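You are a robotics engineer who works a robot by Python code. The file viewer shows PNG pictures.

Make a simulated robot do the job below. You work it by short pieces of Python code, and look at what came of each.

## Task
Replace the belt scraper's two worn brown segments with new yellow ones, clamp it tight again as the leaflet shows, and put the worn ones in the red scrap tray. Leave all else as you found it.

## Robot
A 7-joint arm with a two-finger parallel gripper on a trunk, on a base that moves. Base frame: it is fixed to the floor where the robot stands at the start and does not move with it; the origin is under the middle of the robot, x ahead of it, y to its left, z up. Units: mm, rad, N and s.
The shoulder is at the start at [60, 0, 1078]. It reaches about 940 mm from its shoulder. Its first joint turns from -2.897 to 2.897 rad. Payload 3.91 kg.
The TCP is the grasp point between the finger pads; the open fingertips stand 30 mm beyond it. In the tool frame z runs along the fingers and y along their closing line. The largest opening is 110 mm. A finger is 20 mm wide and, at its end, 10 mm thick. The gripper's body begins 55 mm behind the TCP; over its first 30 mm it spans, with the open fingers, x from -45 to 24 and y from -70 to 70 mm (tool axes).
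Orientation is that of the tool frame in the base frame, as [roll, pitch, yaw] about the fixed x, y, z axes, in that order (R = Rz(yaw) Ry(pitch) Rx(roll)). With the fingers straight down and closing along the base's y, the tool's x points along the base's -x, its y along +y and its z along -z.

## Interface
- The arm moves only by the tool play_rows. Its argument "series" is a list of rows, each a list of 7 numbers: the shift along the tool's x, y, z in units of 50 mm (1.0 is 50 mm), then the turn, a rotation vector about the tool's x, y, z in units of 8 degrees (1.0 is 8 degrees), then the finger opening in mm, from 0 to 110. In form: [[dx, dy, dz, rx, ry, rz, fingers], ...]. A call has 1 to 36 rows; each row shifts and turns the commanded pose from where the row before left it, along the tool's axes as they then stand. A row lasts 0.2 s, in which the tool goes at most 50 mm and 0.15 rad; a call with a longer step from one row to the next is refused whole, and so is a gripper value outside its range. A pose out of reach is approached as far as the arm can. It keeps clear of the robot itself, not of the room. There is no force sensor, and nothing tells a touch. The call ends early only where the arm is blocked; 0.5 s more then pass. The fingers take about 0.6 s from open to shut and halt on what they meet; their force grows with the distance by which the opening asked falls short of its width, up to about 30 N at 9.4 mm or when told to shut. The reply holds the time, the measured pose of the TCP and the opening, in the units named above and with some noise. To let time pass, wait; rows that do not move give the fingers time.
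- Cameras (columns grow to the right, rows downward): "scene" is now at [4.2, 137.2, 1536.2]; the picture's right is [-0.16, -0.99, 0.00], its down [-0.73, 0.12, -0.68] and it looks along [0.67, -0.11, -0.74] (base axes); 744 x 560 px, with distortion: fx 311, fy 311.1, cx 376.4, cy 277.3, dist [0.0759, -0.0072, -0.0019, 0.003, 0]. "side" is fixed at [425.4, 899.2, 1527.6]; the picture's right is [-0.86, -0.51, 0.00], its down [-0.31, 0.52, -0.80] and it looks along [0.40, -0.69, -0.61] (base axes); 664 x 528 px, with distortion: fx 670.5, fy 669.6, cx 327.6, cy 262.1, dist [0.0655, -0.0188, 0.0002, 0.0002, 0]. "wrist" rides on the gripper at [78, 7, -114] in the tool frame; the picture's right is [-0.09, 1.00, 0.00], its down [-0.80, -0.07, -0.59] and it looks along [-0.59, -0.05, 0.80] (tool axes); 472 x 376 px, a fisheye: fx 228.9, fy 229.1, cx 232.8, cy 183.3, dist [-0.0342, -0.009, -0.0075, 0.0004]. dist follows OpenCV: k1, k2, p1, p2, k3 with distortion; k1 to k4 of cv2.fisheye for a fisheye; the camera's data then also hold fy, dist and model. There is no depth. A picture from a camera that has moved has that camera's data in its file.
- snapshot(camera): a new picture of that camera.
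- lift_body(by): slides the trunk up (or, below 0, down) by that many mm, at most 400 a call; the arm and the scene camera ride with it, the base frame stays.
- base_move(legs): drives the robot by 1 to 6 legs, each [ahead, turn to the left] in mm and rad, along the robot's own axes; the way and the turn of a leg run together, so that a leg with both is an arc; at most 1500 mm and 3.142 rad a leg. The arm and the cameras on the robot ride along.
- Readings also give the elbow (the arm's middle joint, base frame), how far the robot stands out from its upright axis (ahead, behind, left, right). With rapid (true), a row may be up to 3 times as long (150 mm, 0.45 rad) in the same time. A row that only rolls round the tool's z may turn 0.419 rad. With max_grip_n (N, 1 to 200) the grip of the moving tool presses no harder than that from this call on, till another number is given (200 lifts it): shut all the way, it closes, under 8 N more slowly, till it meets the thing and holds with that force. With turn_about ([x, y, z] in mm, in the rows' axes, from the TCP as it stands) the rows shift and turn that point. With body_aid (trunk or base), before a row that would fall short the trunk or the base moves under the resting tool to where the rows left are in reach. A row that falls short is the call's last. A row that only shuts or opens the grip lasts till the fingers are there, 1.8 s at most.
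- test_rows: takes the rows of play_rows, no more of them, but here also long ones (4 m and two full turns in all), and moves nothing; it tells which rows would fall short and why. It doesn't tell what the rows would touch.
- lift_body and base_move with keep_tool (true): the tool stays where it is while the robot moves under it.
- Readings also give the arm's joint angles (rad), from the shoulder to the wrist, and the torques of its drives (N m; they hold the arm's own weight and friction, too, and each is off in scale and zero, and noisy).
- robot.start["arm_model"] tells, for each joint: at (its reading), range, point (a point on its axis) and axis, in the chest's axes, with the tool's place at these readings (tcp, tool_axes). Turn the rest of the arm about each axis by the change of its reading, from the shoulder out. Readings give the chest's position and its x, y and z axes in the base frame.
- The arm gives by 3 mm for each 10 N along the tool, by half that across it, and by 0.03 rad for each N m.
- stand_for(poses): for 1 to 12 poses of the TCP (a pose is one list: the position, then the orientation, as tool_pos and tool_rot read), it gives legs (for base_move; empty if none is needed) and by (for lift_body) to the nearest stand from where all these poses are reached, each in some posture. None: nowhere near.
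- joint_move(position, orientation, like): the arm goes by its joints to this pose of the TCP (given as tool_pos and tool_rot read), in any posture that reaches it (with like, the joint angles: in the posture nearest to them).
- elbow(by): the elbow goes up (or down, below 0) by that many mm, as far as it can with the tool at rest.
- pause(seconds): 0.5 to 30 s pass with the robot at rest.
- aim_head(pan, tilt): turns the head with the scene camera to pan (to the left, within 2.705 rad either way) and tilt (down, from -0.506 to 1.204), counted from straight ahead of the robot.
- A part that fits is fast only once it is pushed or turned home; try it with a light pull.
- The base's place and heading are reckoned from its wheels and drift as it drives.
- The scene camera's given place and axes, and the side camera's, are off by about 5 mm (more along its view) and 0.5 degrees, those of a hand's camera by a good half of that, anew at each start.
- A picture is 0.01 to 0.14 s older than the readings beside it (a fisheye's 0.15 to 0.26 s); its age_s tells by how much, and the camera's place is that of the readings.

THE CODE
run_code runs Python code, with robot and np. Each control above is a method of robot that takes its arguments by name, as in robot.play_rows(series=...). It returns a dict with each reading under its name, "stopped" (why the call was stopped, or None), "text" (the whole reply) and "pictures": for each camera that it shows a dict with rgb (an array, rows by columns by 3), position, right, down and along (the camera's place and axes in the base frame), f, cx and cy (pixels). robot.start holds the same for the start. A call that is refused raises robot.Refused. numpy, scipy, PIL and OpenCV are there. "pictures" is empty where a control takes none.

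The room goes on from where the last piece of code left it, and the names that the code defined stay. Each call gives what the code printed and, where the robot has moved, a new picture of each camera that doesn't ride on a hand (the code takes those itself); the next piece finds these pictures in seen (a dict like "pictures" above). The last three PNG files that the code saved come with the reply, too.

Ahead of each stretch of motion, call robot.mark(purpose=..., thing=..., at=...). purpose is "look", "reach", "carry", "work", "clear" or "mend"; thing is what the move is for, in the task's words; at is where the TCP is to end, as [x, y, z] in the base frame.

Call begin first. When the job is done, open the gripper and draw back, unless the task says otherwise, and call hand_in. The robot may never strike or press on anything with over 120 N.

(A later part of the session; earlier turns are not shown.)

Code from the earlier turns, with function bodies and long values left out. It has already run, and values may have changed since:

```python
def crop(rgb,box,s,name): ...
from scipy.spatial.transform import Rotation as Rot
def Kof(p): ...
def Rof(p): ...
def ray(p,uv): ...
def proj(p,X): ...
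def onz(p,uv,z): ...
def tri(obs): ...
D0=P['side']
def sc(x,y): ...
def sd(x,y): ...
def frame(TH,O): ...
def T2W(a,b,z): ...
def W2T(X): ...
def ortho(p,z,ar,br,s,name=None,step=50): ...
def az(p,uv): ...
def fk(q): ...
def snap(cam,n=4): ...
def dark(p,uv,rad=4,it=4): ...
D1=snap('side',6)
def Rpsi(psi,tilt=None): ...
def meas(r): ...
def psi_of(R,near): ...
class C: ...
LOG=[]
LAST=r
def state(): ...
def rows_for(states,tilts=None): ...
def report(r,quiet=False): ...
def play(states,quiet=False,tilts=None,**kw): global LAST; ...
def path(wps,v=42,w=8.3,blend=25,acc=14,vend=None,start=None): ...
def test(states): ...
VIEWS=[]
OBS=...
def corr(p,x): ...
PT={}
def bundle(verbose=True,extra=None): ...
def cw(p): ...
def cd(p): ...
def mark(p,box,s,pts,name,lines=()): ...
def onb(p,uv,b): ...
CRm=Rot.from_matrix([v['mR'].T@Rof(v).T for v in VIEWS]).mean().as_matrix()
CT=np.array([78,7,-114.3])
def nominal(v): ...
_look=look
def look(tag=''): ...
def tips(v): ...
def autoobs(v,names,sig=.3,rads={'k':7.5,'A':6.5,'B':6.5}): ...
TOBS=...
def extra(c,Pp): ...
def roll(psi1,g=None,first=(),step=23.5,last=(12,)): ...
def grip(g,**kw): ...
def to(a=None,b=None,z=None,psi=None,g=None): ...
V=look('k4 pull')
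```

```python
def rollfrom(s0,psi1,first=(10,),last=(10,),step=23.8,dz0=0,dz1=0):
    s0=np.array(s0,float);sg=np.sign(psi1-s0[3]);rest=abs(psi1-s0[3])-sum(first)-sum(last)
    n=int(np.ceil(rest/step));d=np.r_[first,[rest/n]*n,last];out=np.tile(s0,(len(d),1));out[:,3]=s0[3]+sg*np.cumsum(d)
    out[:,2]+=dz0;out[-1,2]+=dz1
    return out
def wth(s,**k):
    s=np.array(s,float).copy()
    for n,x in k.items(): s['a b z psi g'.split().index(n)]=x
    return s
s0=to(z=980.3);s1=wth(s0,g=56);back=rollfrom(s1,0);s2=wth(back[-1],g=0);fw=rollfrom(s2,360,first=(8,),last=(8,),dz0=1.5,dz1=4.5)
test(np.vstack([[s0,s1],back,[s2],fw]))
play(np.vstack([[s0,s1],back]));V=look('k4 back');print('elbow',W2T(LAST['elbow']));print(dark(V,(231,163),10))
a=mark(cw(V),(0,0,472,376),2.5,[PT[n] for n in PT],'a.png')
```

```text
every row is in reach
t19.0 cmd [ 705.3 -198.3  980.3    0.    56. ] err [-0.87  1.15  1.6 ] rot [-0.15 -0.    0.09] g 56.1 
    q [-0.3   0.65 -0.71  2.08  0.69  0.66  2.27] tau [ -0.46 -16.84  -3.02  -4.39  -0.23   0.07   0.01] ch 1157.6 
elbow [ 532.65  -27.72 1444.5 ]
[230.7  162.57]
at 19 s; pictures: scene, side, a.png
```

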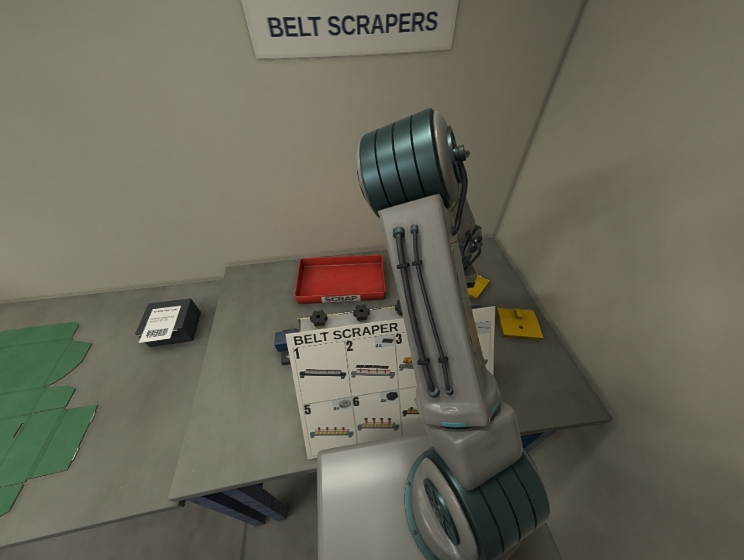

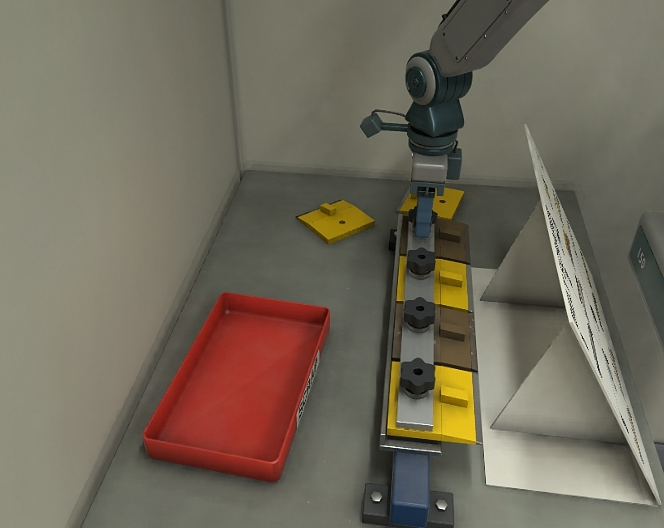

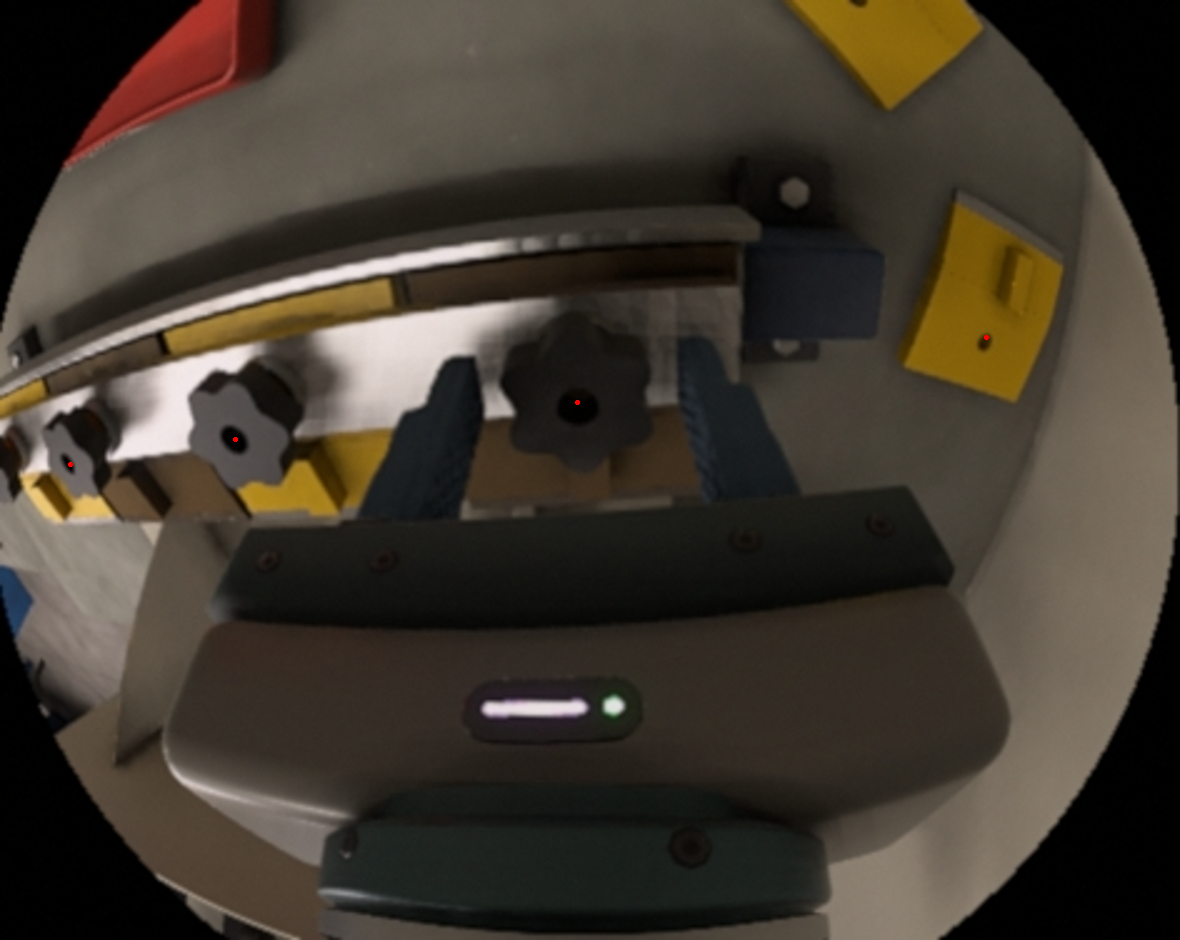

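```python
play(np.vstack([[s2],fw]));V=look('k4 s2');print('elbow',W2T(LAST['elbow']));print(dark(V,(231,163),10))
a=mark(cw(V),(0,0,472,376),2.5,[PT[n] for n in PT],'a.png')
crop(robot.snapshot(camera='side')['pictures']['side']['rgb'],(380,180,480,280),8,'b.png')
```

```text
t23.4 cmd [ 705.3 -198.3  986.3  360.     0. ] err [ 0.31  0.88 -3.2 ] rot [-0.03 -0.    0.15] g 38.6 
    q [ 0.94  0.7   0.84  2.08 -0.81  0.73 -2.71] tau [ -0.02 -19.86   7.3   -7.27  -0.43   0.19  -0.02] ch 1158.0 
elbow [ 464.1  -277.24 1432.8 ]
[230.33 161.64]
at 23 s; pictures: scene, side, a.png, b.png
```

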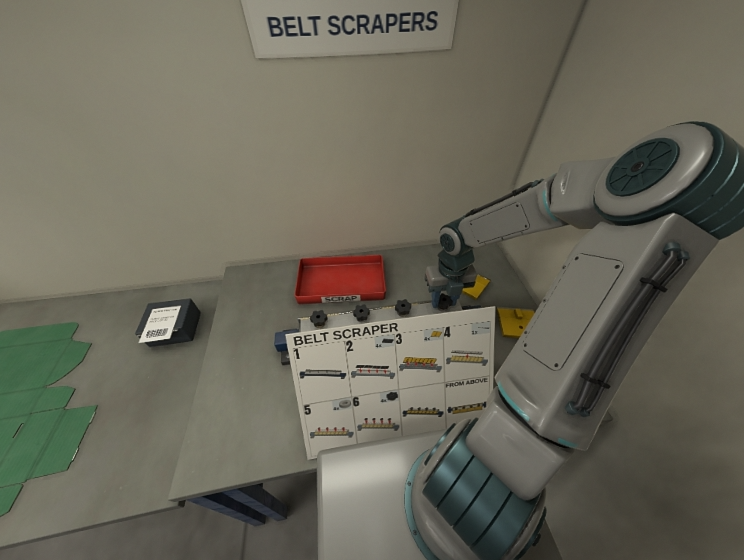

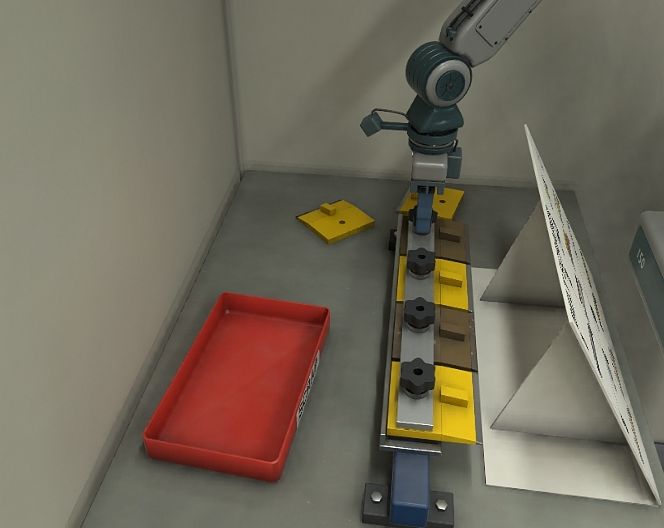

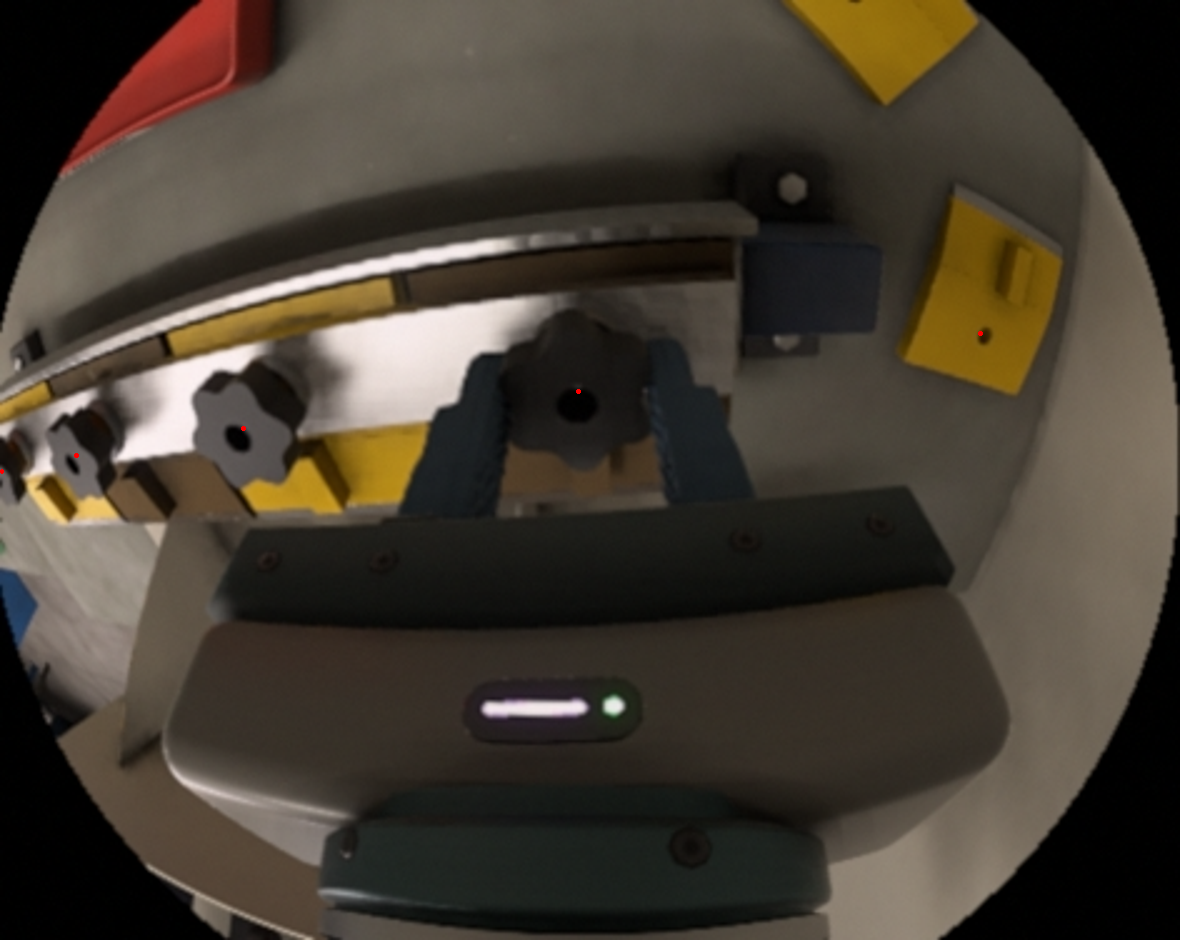

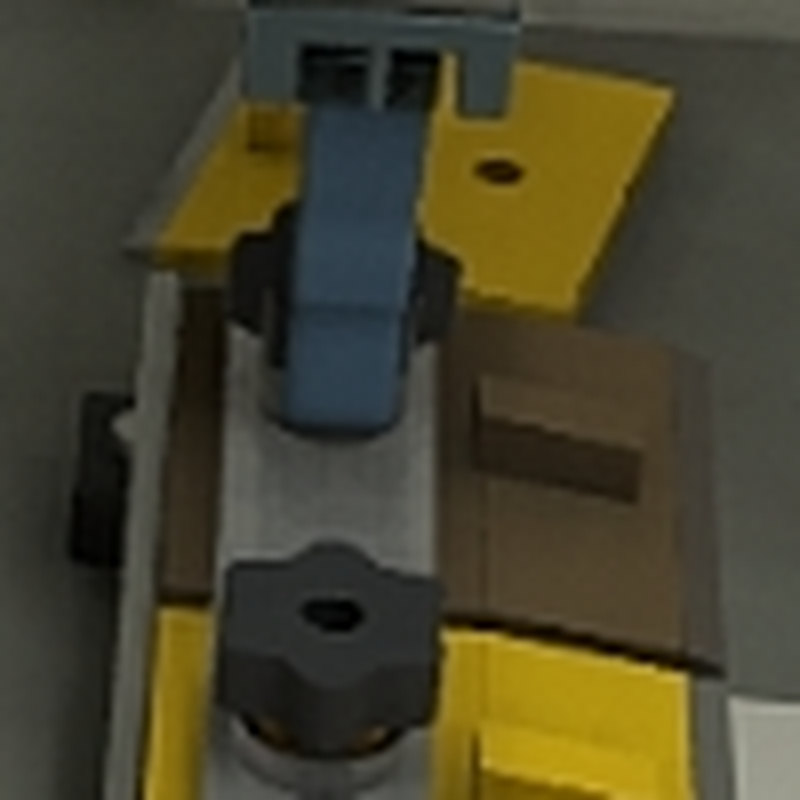

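```python
def unstroke(z,lo=0,hi=360,pull=4.2):
    s0=to(z=z);s1=wth(s0,g=56);back=rollfrom(s1,lo)
    play(np.vstack([[s0,s1],back]),quiet=True);V=look('back');h0=dark(V,(231,163),10);z0=C.p[2]+LOG[-1]['e'][2]
    s2=wth(back[-1],g=0);fw=rollfrom(s2,hi,first=(8,),last=(8,),dz0=1.5,dz1=pull)
    play(np.vstack([[s2],fw]));V=look('fw');print('  hole',h0,dark(V,(231,163),10),'z',z0,C.p[2]+LOG[-1]['e'][2])
    return LOG[-1]['e'][2]>-0.6
z=982
for i in range(2):
    free=unstroke(z);z+=1.8
    if free: break
print(free)
V=VIEWS[-1];a=mark(cw(V),(0,0,472,376),2.5,[PT[n] for n in PT],'a.png')
crop(robot.snapshot(camera='side')['pictures']['side']['rgb'],(380,180,480,280),8,'b.png')
```

```text
t32.0 cmd [ 705.3 -198.3  987.7  360.     0. ] err [ 0.45  0.17 -2.5 ] rot [ 0.15 -0.23  0.26] g 38.4 
    q [ 0.96  0.7   0.86  2.08 -0.81  0.73 -2.71] tau [  0.91 -19.83   6.44  -7.51  -0.67   0.76   0.1 ] ch 1157.6 
  hole [230.67 162.15] [230.34 161.72] z 983.0 985.2
t40.6 cmd [ 705.3 -198.3  989.5  360.     0. ] err [ 0.79  1.76 -3.  ] rot [ 0.15  0.29 -0.14] g 38.5 
    q [ 0.96  0.7   0.86  2.08 -0.8   0.74 -2.71] tau [ -0.54 -19.43   7.16  -7.15  -0.4    0.26   0.  ] ch 1157.1 
  hole [230.1 161.7] [230.25 161.42] z 985.6 986.5
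False
at 41 s; pictures: scene, side, a.png, b.png
```

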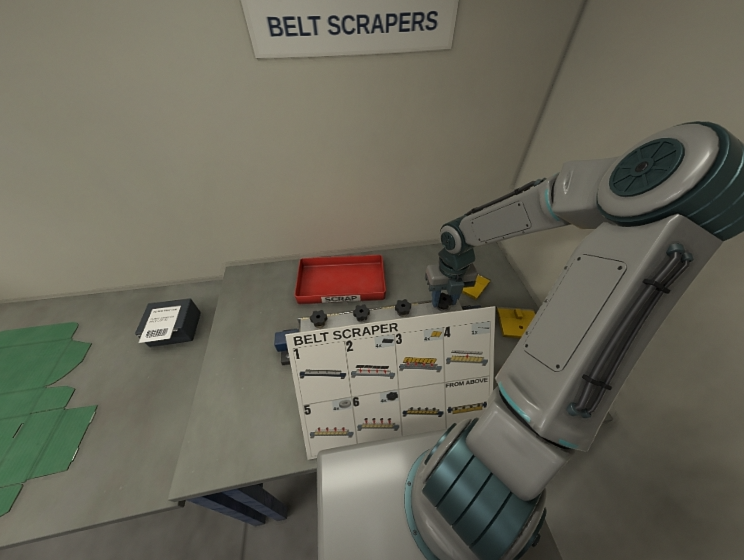

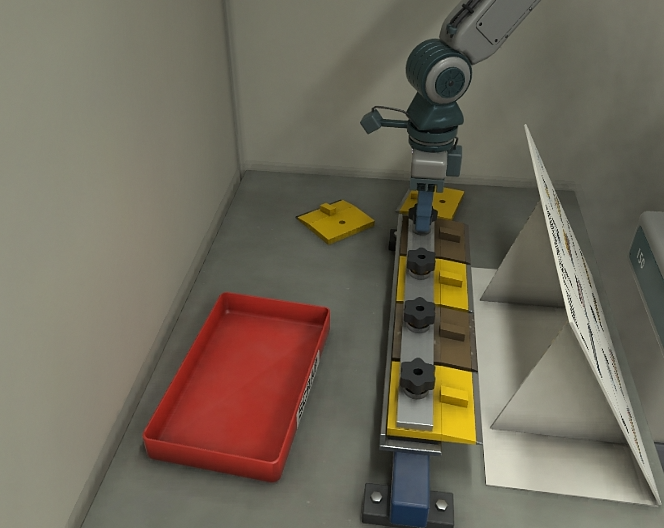

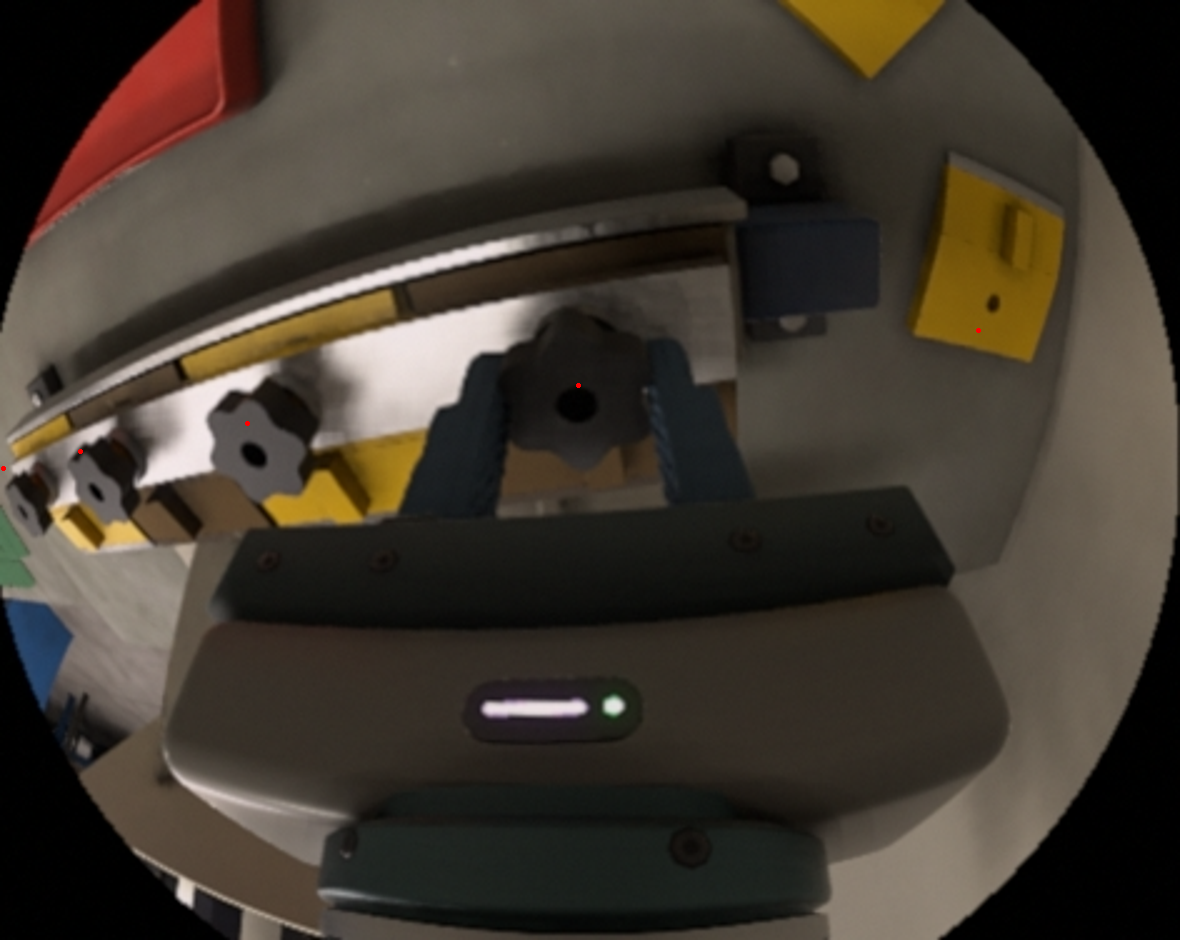

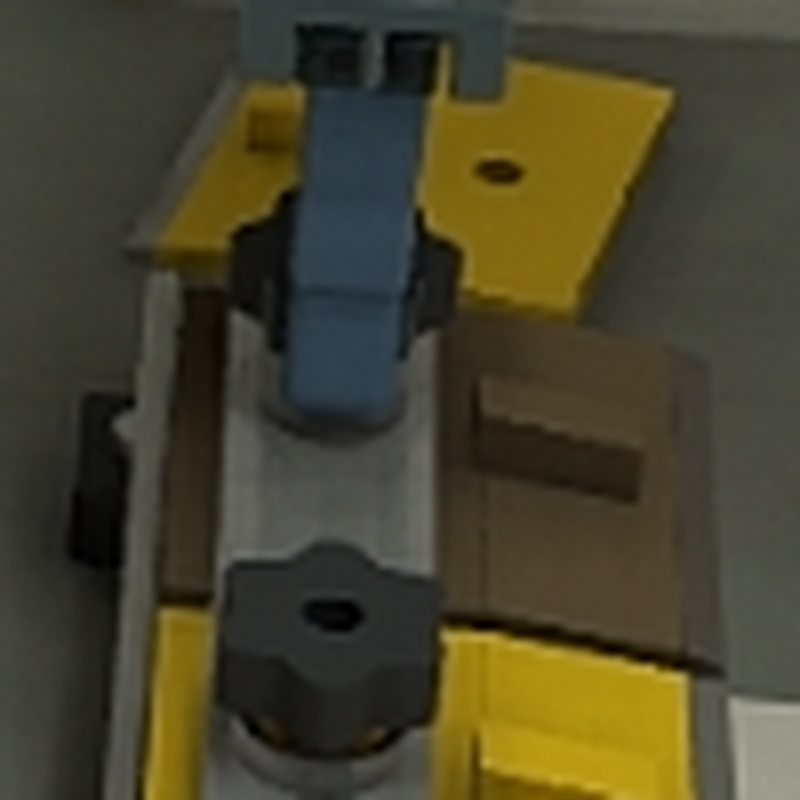

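```python
import time
def look(tag='',wait=0.35):
    time.sleep(wait);return nominal(_look(tag))
z=985.4
for i in range(3):
    free=unstroke(z);z+=1.7
    if free: break
print(free,i)
V=VIEWS[-1];a=mark(cw(V),(0,0,472,376),2.5,[PT[n] for n in PT],'a.png')
crop(robot.snapshot(camera='side')['pictures']['side']['rgb'],(380,180,480,280),8,'b.png')
```

```text
t49.4 cmd [ 705.3 -198.3  991.1  360.     0. ] err [ 0.65 -0.13  0.2 ] rot [-0.03  0.11  0.03] g 38.4 
    q [ 0.96  0.69  0.87  2.08 -0.8   0.75 -2.72] tau [ -0.85 -15.98   5.56  -4.95  -0.04   0.12   0.11] ch 1159.2 
  hole [230.58 160.98] [230.43 161.46] z 986.5 991.3
True 0
at 49 s; pictures: scene, side, a.png, b.png
```

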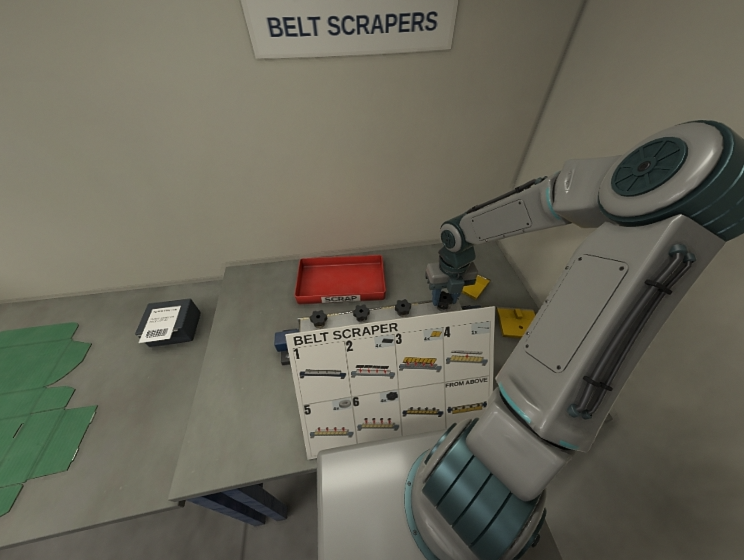

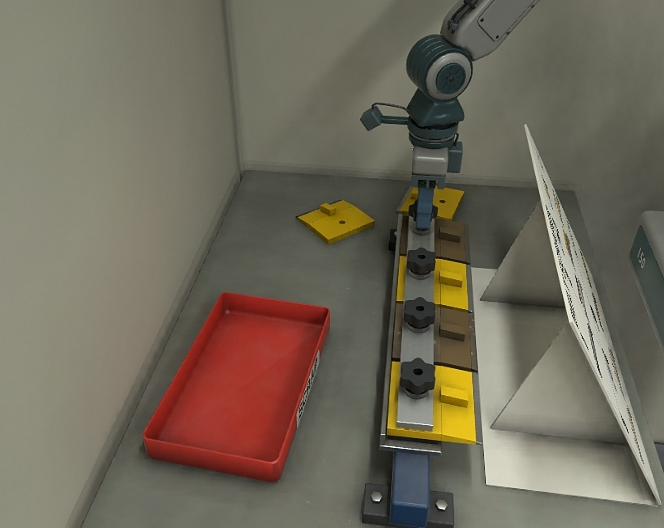

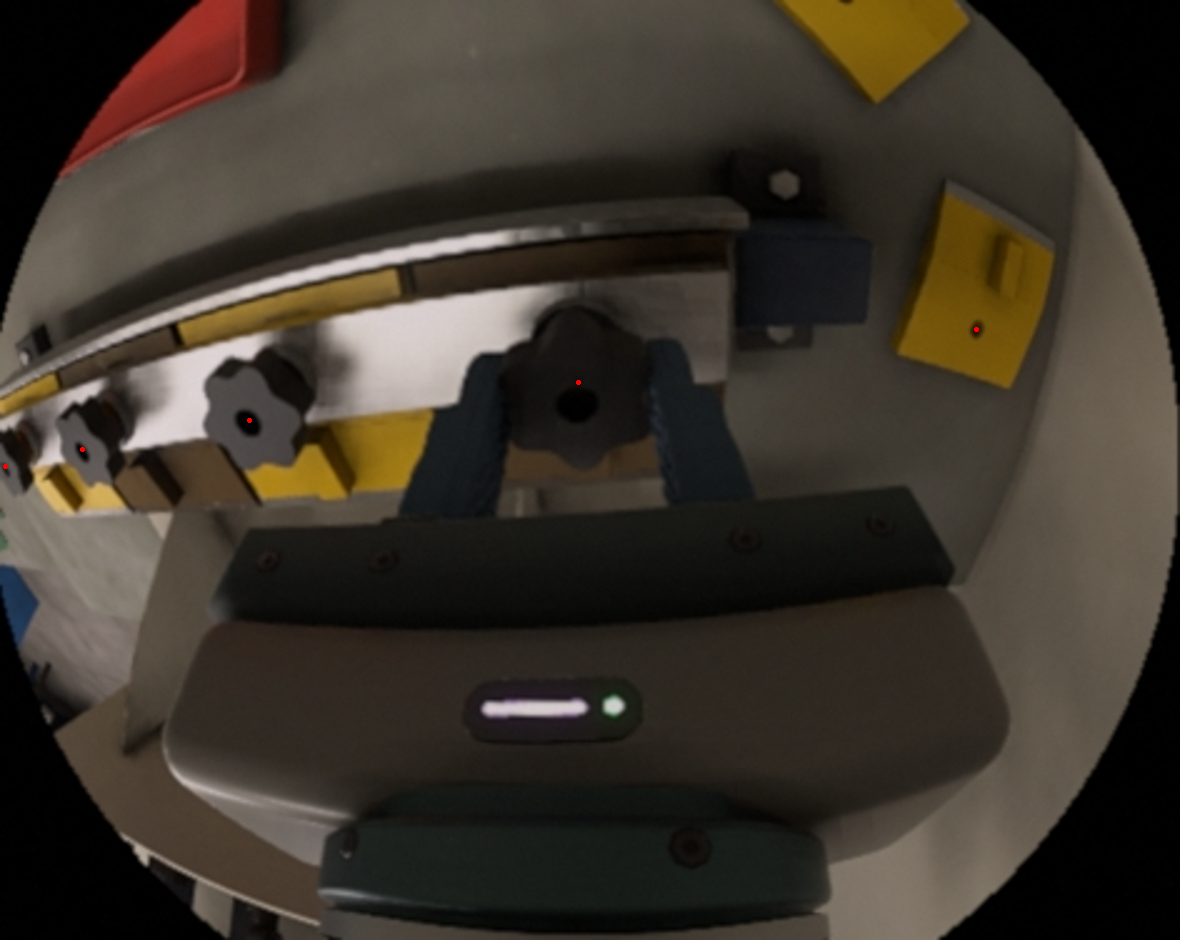

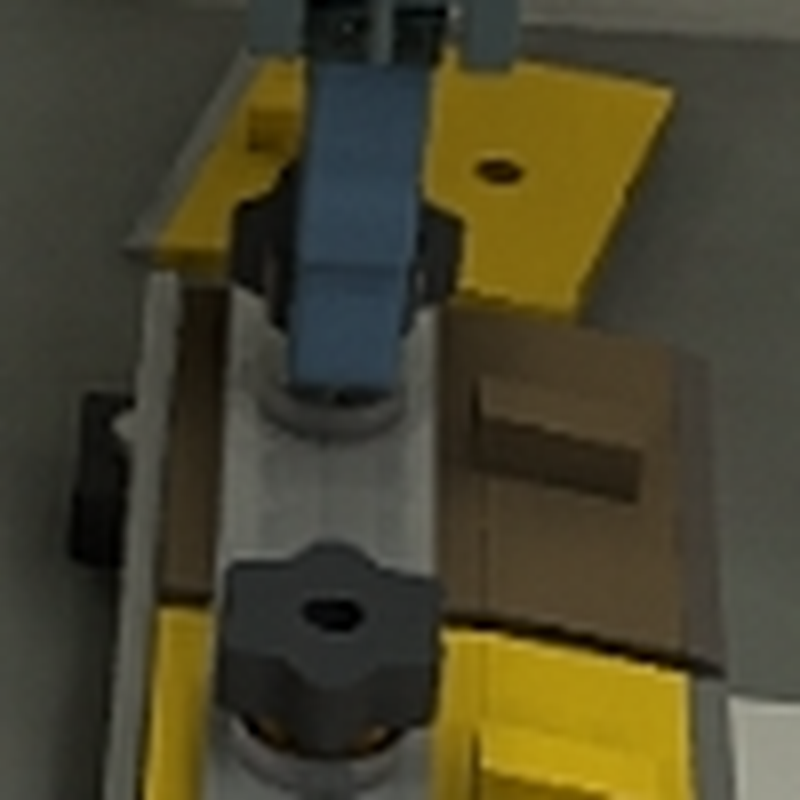

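```python
Vf=VIEWS[-1];Df=snap('side',3)
autoobs(Vf,['k2','k3','A'])
print([ (i,v['tag'],v['st'][2:4]) for i,v in enumerate(VIEWS)])
Vb=VIEWS[6];autoobs(Vb,['k2','k3','A'])
s=bundle(extra=extra)
def bright(p,uv,rad=4): 
    q=dict(p);q['rgb']=255-np.asarray(p['rgb'],float);return dark(q,uv,rad)
# speck on the table, leaflet foot corner, tray foot
u0=proj(D0,T2W(822,-167,838))
sp=[(cw(Vf),bright(Vf,(473/2.5,52/2.5),4)),(cw(VIEWS[4]),bright(VIEWS[4],(345/2.5,266/2.5),4)),(cd(D1),bright(D1,u0,3)),(cw(VIEWS[1]),bright(VIEWS[1],(600/2.5,39/2.5),4))]
X,e=tri([sp[0],sp[2],sp[3]]);print('speck',W2T(X),e)
ortho(cw(Vf),834,(700,950),(-450,50),2.6,'a.png',20)
ortho(cd(D1),834,(700,1060),(-450,250),1.9,'b.png',20)
```

```text
k2 [ 32.5  180.34] [0.08 1.05]
k3 [ 98.84 168.75] [-0.6   0.99]
A [390.27 131.38] [0.1  0.01]
[(0, 'high', array([1187.5 ,  180.26])), (1, 'k4 hover', array([1025.,   30.])), (2, 'k4 down', array([978.,  30.])), (3, 'k4 grip', array([978.,  30.])), (4, 'k4 s1', array([978., 300.])), (5, 'k4 pull', array([983., 300.])), (6, 'k4 back', array([980.3,   0. ])), (7, 'k4 s2', array([986.3, 360. ])), (8, 'back', array([982.,  -0.])), (9, 'fw', array([987.7, 360. ])), (10, 'back', array([983.8,  -0. ])), (11, 'fw', array([989.5, 360. ])), (12, 'back', array([985.4,  -0. ])), (13, 'fw', array([991.1, 360. ]))]
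k2 [ 27.09 184.42] [-0.41 -0.76]
k3 [ 93.26 175.48] [-0.48  0.32]
A [393.35 136.57] [-0.6   2.01]
cost 19.389607573431306 134
w [ 1.39  1.45 -0.13  0.11 -0.03  0.14] [0.53 0.53 1.   0.15 0.14 0.16]
s [ 0.84  1.34  1.89 -0.23  0.04  0.18] [3.23 3.63 3.62 0.26 0.22 0.2 ]
d [ 2.12 -1.82 -5.46 -0.41  0.23  0.04] [3.31 3.3  4.63 0.19 0.18 0.24]
A [ 664.26 -429.08  846.41] [0.89 1.   1.34]
B [ 844.46 -333.8   846.34] [0.91 0.88 1.36]
k1 [704.04 130.42 966.26] [1.21 1.35 0.74]
k2 [704.53  20.85 966.25] [0.84 0.95 0.69]
k3 [705.02 -88.69 966.27] [0.53 0.61 0.67]
k4 [ 705.53 -198.23  966.3 ] [0.4  0.46 0.68]
speck [ 814.2  -160.54  836.62] [array([0.2, 0.1]), array([0.2, 0. ]), array([-0. , -0.3])]
at 49 s; pictures: a.png, b.png
```

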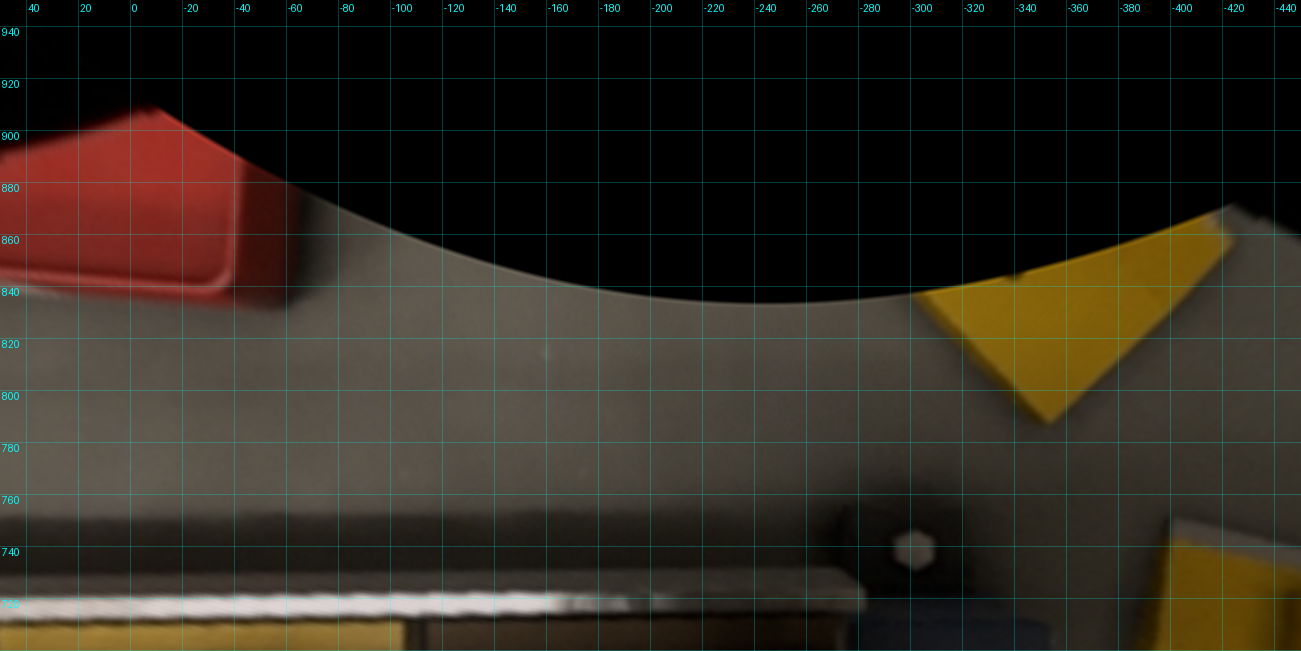

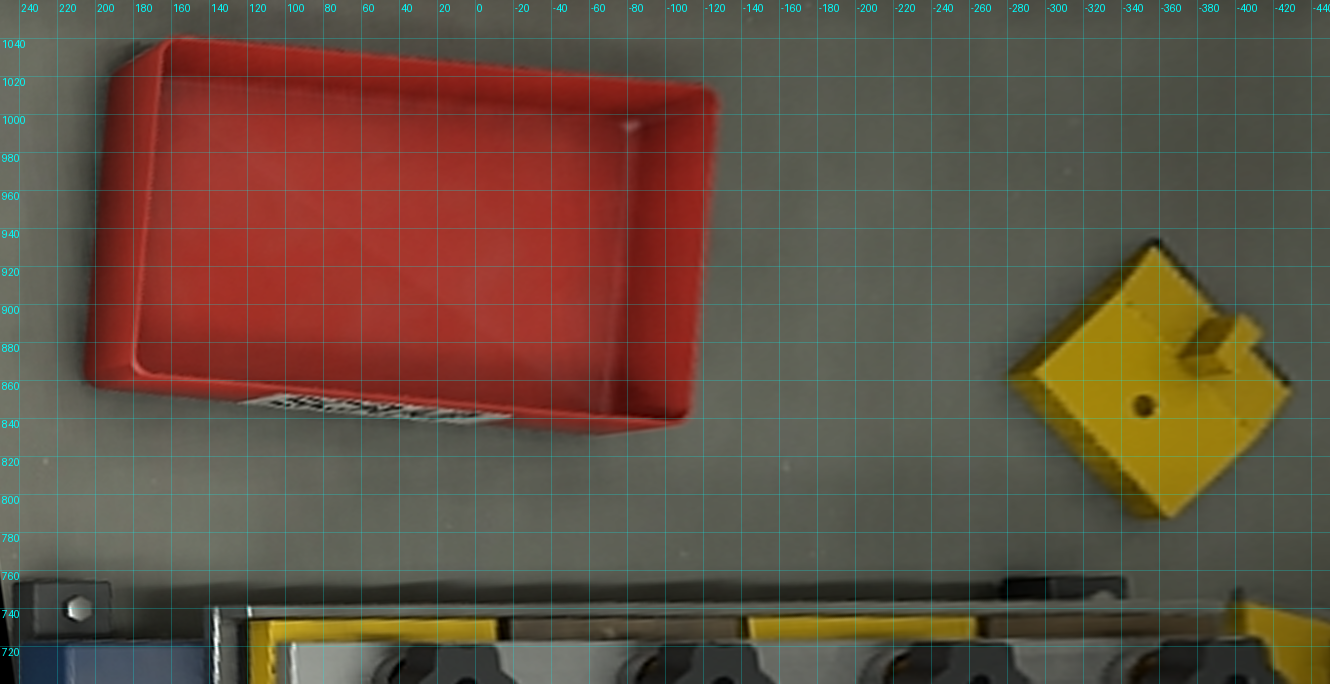

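```python
dd=cd(D1)
def c8(x,y): return (370+x/8-.5,300+y/8-.5)
print('washer bottom',W2T(onb(dd,c8(370,790),145.4)),'top',W2T(onb(dd,c8(370,762),145.4)))
for nm,uv,uw in [('bar end L',c8(217,970),None),('bar end R',c8(503,1000),None),('bar bottom',c8(500,1047),None)]:
    print(nm,[W2T(onb(dd,uv,b)) for b in (175,180,185)])
ZT=835.5
robot.mark(purpose='carry',thing='star knob 4 (right)',at=list(T2W(797,-225,880)))
st=path([[705.3,-198.3,1035,360,0],[797,-225,1020,360,0],[797,-225,893,360,0]],blend=[22,45],acc=10);print(st);test(st)
play(st);V=look('k4 over park')
a=mark(cw(V),(0,0,472,376),2.5,[PT[n] for n in PT],'a.png')
crop(robot.snapshot(camera='side')['pictures']['side']['rgb'],(310,170,480,300),7,'b.png')
```

```text
washer bottom [703.67 145.4  937.81] top [704.14 145.4  943.69]
bar end L [array([723.55, 175.  , 930.89]), array([723.68, 180.  , 936.98]), array([723.8 , 185.  , 943.06])]
bar end R [array([683.97, 175.  , 931.34]), array([684.49, 180.  , 937.42]), array([685.02, 185.  , 943.49])]
bar bottom [array([683.45, 175.  , 921.27]), array([683.98, 180.  , 927.45]), array([684.51, 185.  , 933.62])]
[[ 705.3  -198.3   996.9   360.      0.  ]
 [ 705.3  -198.3  1012.38  360.      0.  ]
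 [ 716.95 -201.69 1031.65  360.      0.  ]
 [ 750.04 -211.33 1027.68  360.      0.  ]
 [ 785.08 -221.53 1011.84  360.      0.  ]
 [ 797.   -225.    974.24  360.      0.  ]
 [ 797.   -225.    939.42  360.      0.  ]
 [ 797.   -225.    914.28  360.      0.  ]
 [ 797.   -225.    898.8   360.      0.  ]
 [ 797.   -225.    893.    360.      0.  ]]
every row is in reach
t51.9 cmd [ 797. -225.  893.  360.    0.] err [-0.28  0.27  1.8 ] rot [-0.03  0.11 -0.03] g 38.4 
    q [ 0.77  1.01  0.7   1.72 -0.91  0.77 -2.74] tau [ -0.41 -21.61   6.89  -4.64  -0.06   0.28  -0.03] ch 1159.2
at 52 s; pictures: scene, side, a.png, b.png
```

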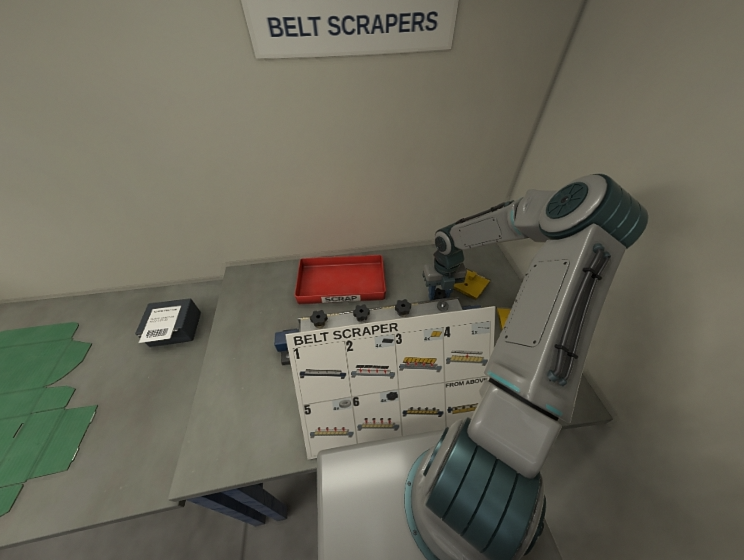

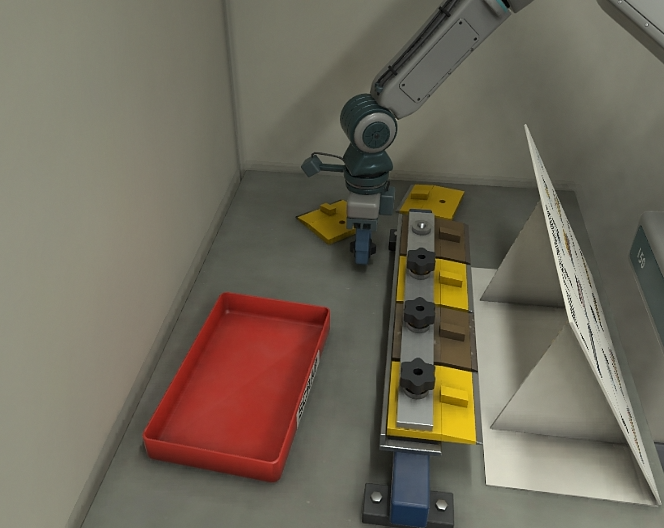

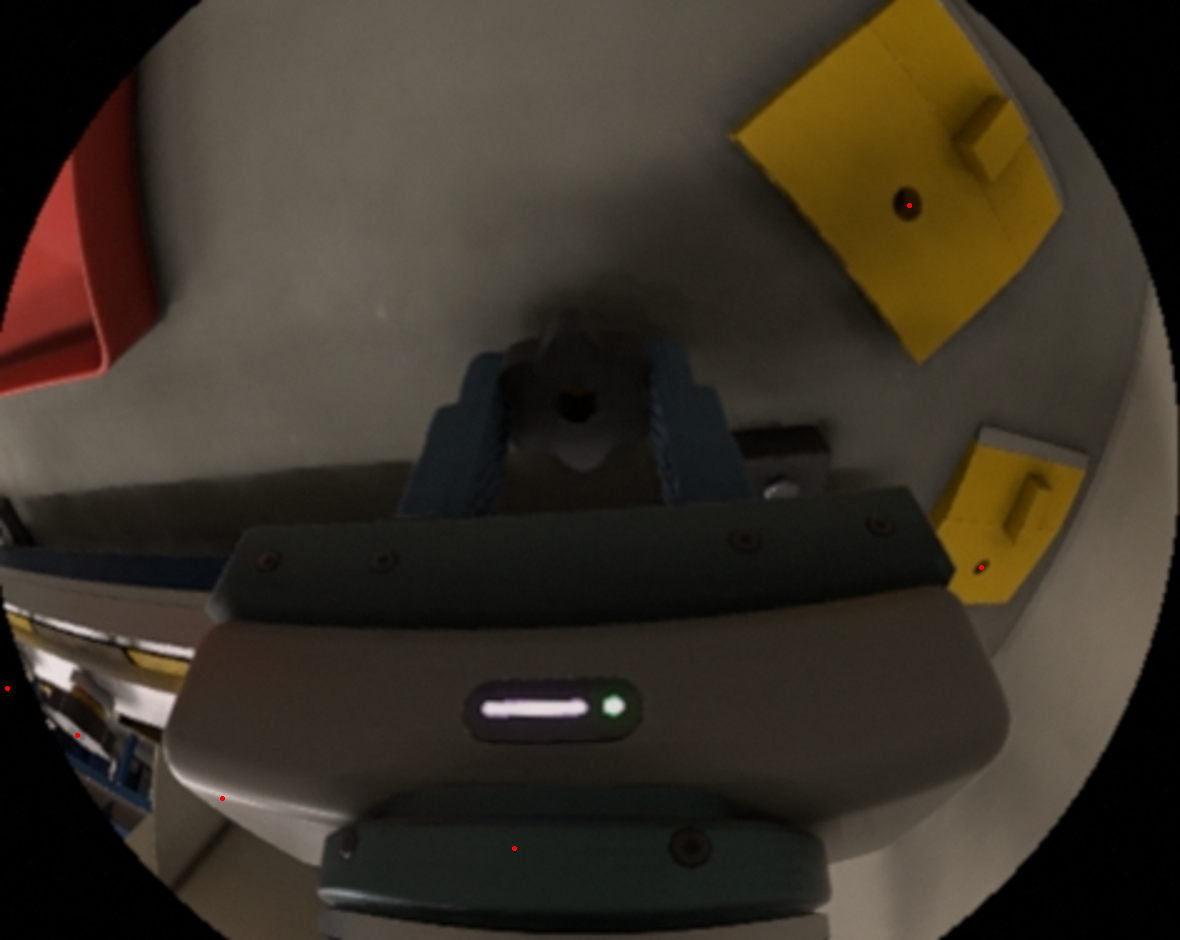

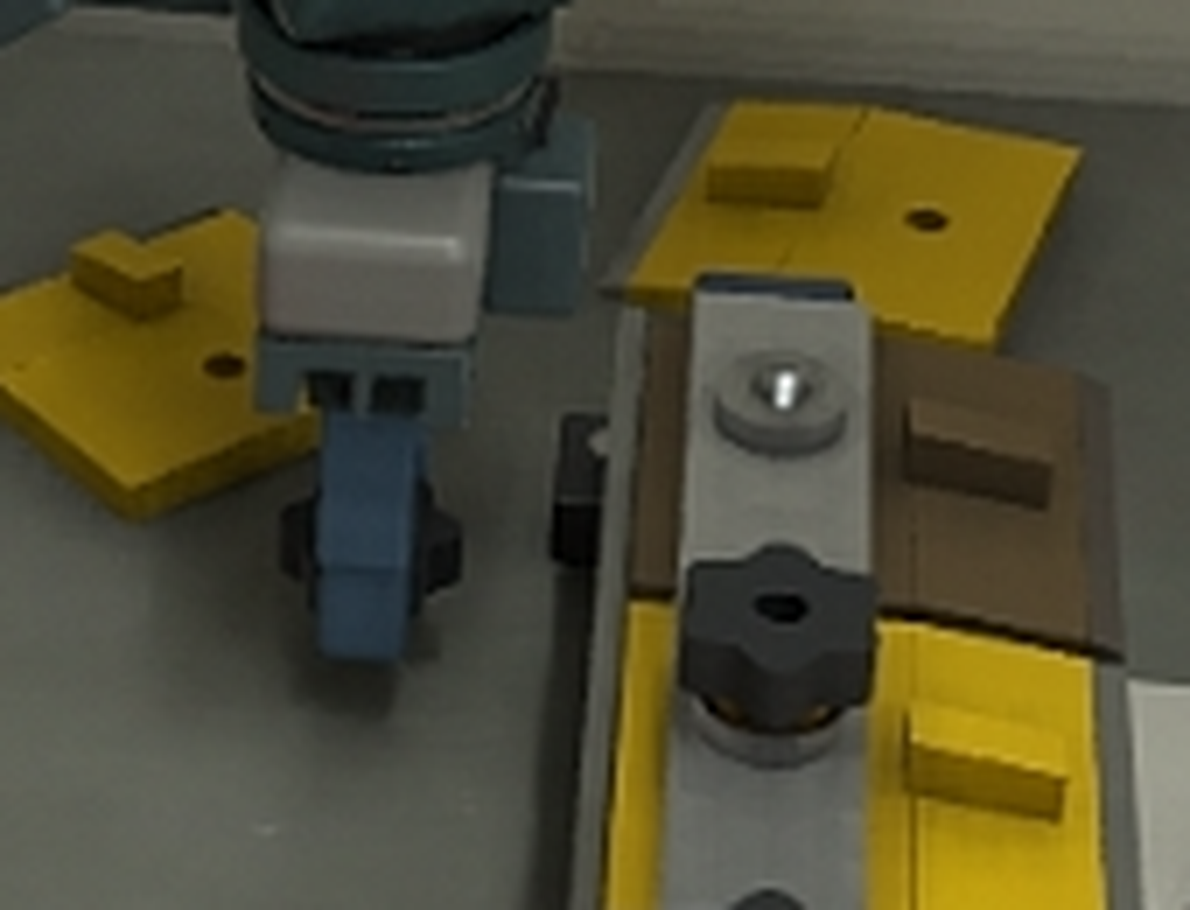

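```python
u=dark(V,(362.5,81),11);OBS.append(('w',V,'B',u,.3))
for v,uv in [(Vf,(473/2.5,52/2.5)),(VIEWS[1],(600/2.5,39/2.5)),(V,(381/2.5,312/2.5))]: OBS.append(('w',v,'sp',bright(v,uv,4),.4))
OBS.append(('d',D1,'sp',bright(D1,u0,3),.3))
s=bundle(extra=extra)
play(path([to(z=870)],acc=6));V=look('k4 set');print(dark(V,(231,163),9))
```

```text
cost 20.220894577760674 150
w [ 1.38  1.49 -0.37  0.12 -0.01  0.09] [0.52 0.5  0.96 0.14 0.13 0.15]
s [ 0.99  1.22  1.31 -0.25  0.01  0.14] [3.22 3.62 3.45 0.25 0.22 0.2 ]
d [ 2.73 -1.98 -6.56 -0.43  0.19 -0.02] [3.12 3.06 3.84 0.17 0.16 0.21]
A [ 664.5  -429.25  846.2 ] [0.83 0.89 1.16]
B [ 844.81 -333.55  846.09] [0.69 0.78 1.15]
k1 [703.7  130.78 966.33] [1.12 1.27 0.74]
k2 [704.32  21.13 966.31] [0.79 0.9  0.68]
k3 [704.94 -88.49 966.31] [0.51 0.59 0.66]
k4 [ 705.59 -198.11  966.32] [0.39 0.44 0.68]
sp [ 814.53 -160.67  836.16] [0.59 0.59 0.99]
t52.9 cmd [ 797. -225.  870.  360.    0.] err [ 0.88 -0.32  3.  ] rot [ 0.03  0.17 -0.2 ] g 38.4 
    q [ 0.75  1.05  0.67  1.71 -0.93  0.74 -2.72] tau [ -1.15 -19.01   5.31  -4.06  -0.38  -0.15   0.1 ] ch 1159.2 
[230.06 162.06]
at 53 s; pictures: scene, side
```

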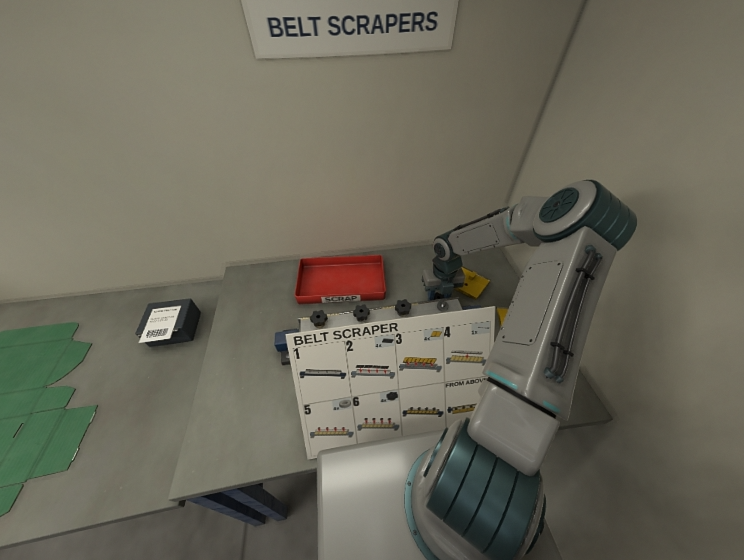

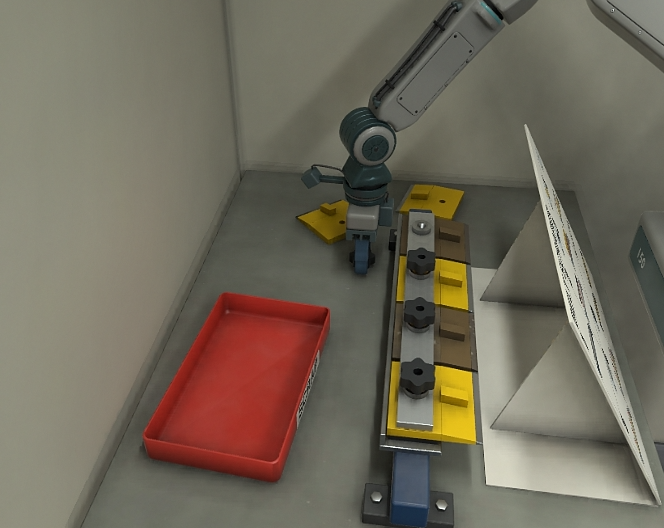

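```python
KP={i:W2T(PT['k%d'%i])[:2] for i in(1,2,3,4)};KP[4]=np.array([705.4,-198.2])
PARK={4:(797,-225),3:(797,-95),2:(797,35),1:(797,165)}
def nextknob(i,psi=30):
    a,b=KP[i];s=state()
    robot.mark(purpose='clear',thing='star knob',at=list(T2W(s[0],s[1],975)))
    s1=wth(s,g=56);play([s1],quiet=True)
    robot.mark(purpose='reach',thing='star knob %d'%i,at=list(T2W(a,b,978)))
    st=path([[s[0],s[1],960,s[3],56],[s[0]-15,s[1]+.2*(b-s[1]),1035,s[3]-70,58],[a,b,1030,psi+35,60],[a,b,1008,psi,60],[a,b,978,psi,60]],v=42,w=19,blend=[30,40,20,8],vend=9)
    return st
st=nextknob(3);print(st);test(st)
play(st,rapid=True);V=look('k3 down');print(dark(V,(231,163),9))
a=mark(cw(V),(0,0,472,376),2.5,[PT[n] for n in PT],'a.png')
```

```text
[[ 797.   -225.    878.2   360.     56.  ]
 [ 797.   -225.    900.08  360.     56.  ]
 [ 796.97 -224.94  935.62  359.86   56.  ]
 [ 794.41 -220.29  972.82  347.92   56.35]
 [ 790.44 -213.05  992.82  329.37   56.88]
 [ 786.46 -205.82 1012.7   310.81   57.41]
 [ 782.04 -198.25 1028.78  292.26   57.87]
 [ 776.41 -189.78 1034.57  273.71   58.14]
 [ 770.07 -180.78 1034.23  255.15   58.31]
 [ 763.71 -171.78 1033.81  236.6    58.47]
 [ 757.36 -162.77 1033.4   218.05   58.64]
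 [ 751.   -153.77 1032.99  199.49   58.8 ]
 [ 744.65 -144.76 1032.58  180.94   58.97]
 [ 738.29 -135.76 1032.16  162.39   59.13]
 [ 731.94 -126.75 1031.75  143.84   59.3 ]
 [ 725.59 -117.75 1031.34  125.28   59.46]
 [ 719.23 -108.74 1030.93  106.73   59.63]
 [ 712.88  -99.74 1030.52   88.18   59.79]
 [ 706.71  -91.   1029.77   69.62   59.95]
 [ 704.94  -88.49 1021.41   51.33   60.  ]
 [ 704.94  -88.49 1012.41   37.02   60.  ]
 [ 704.94  -88.49  997.33   30.     60.  ]
 [ 704.94  -88.49  983.27   30.     60.  ]
 [ 704.94  -88.49  978.     30.     60.  ]]
every row is in reach
t58.8 cmd [704.94 -88.49 978.    30.    60.  ] err [1.31 0.85 0.5 ] rot [-0.03  0.12 -0.23] g 59.7 
    q [-0.3   0.54 -0.39  2.13  0.38  0.54  2.26] tau [ -0.94 -16.01  -0.95  -4.54  -0.15   0.15   0.07] ch 1159.3 
[229.84 164.26]
at 59 s; pictures: scene, side, a.png
```

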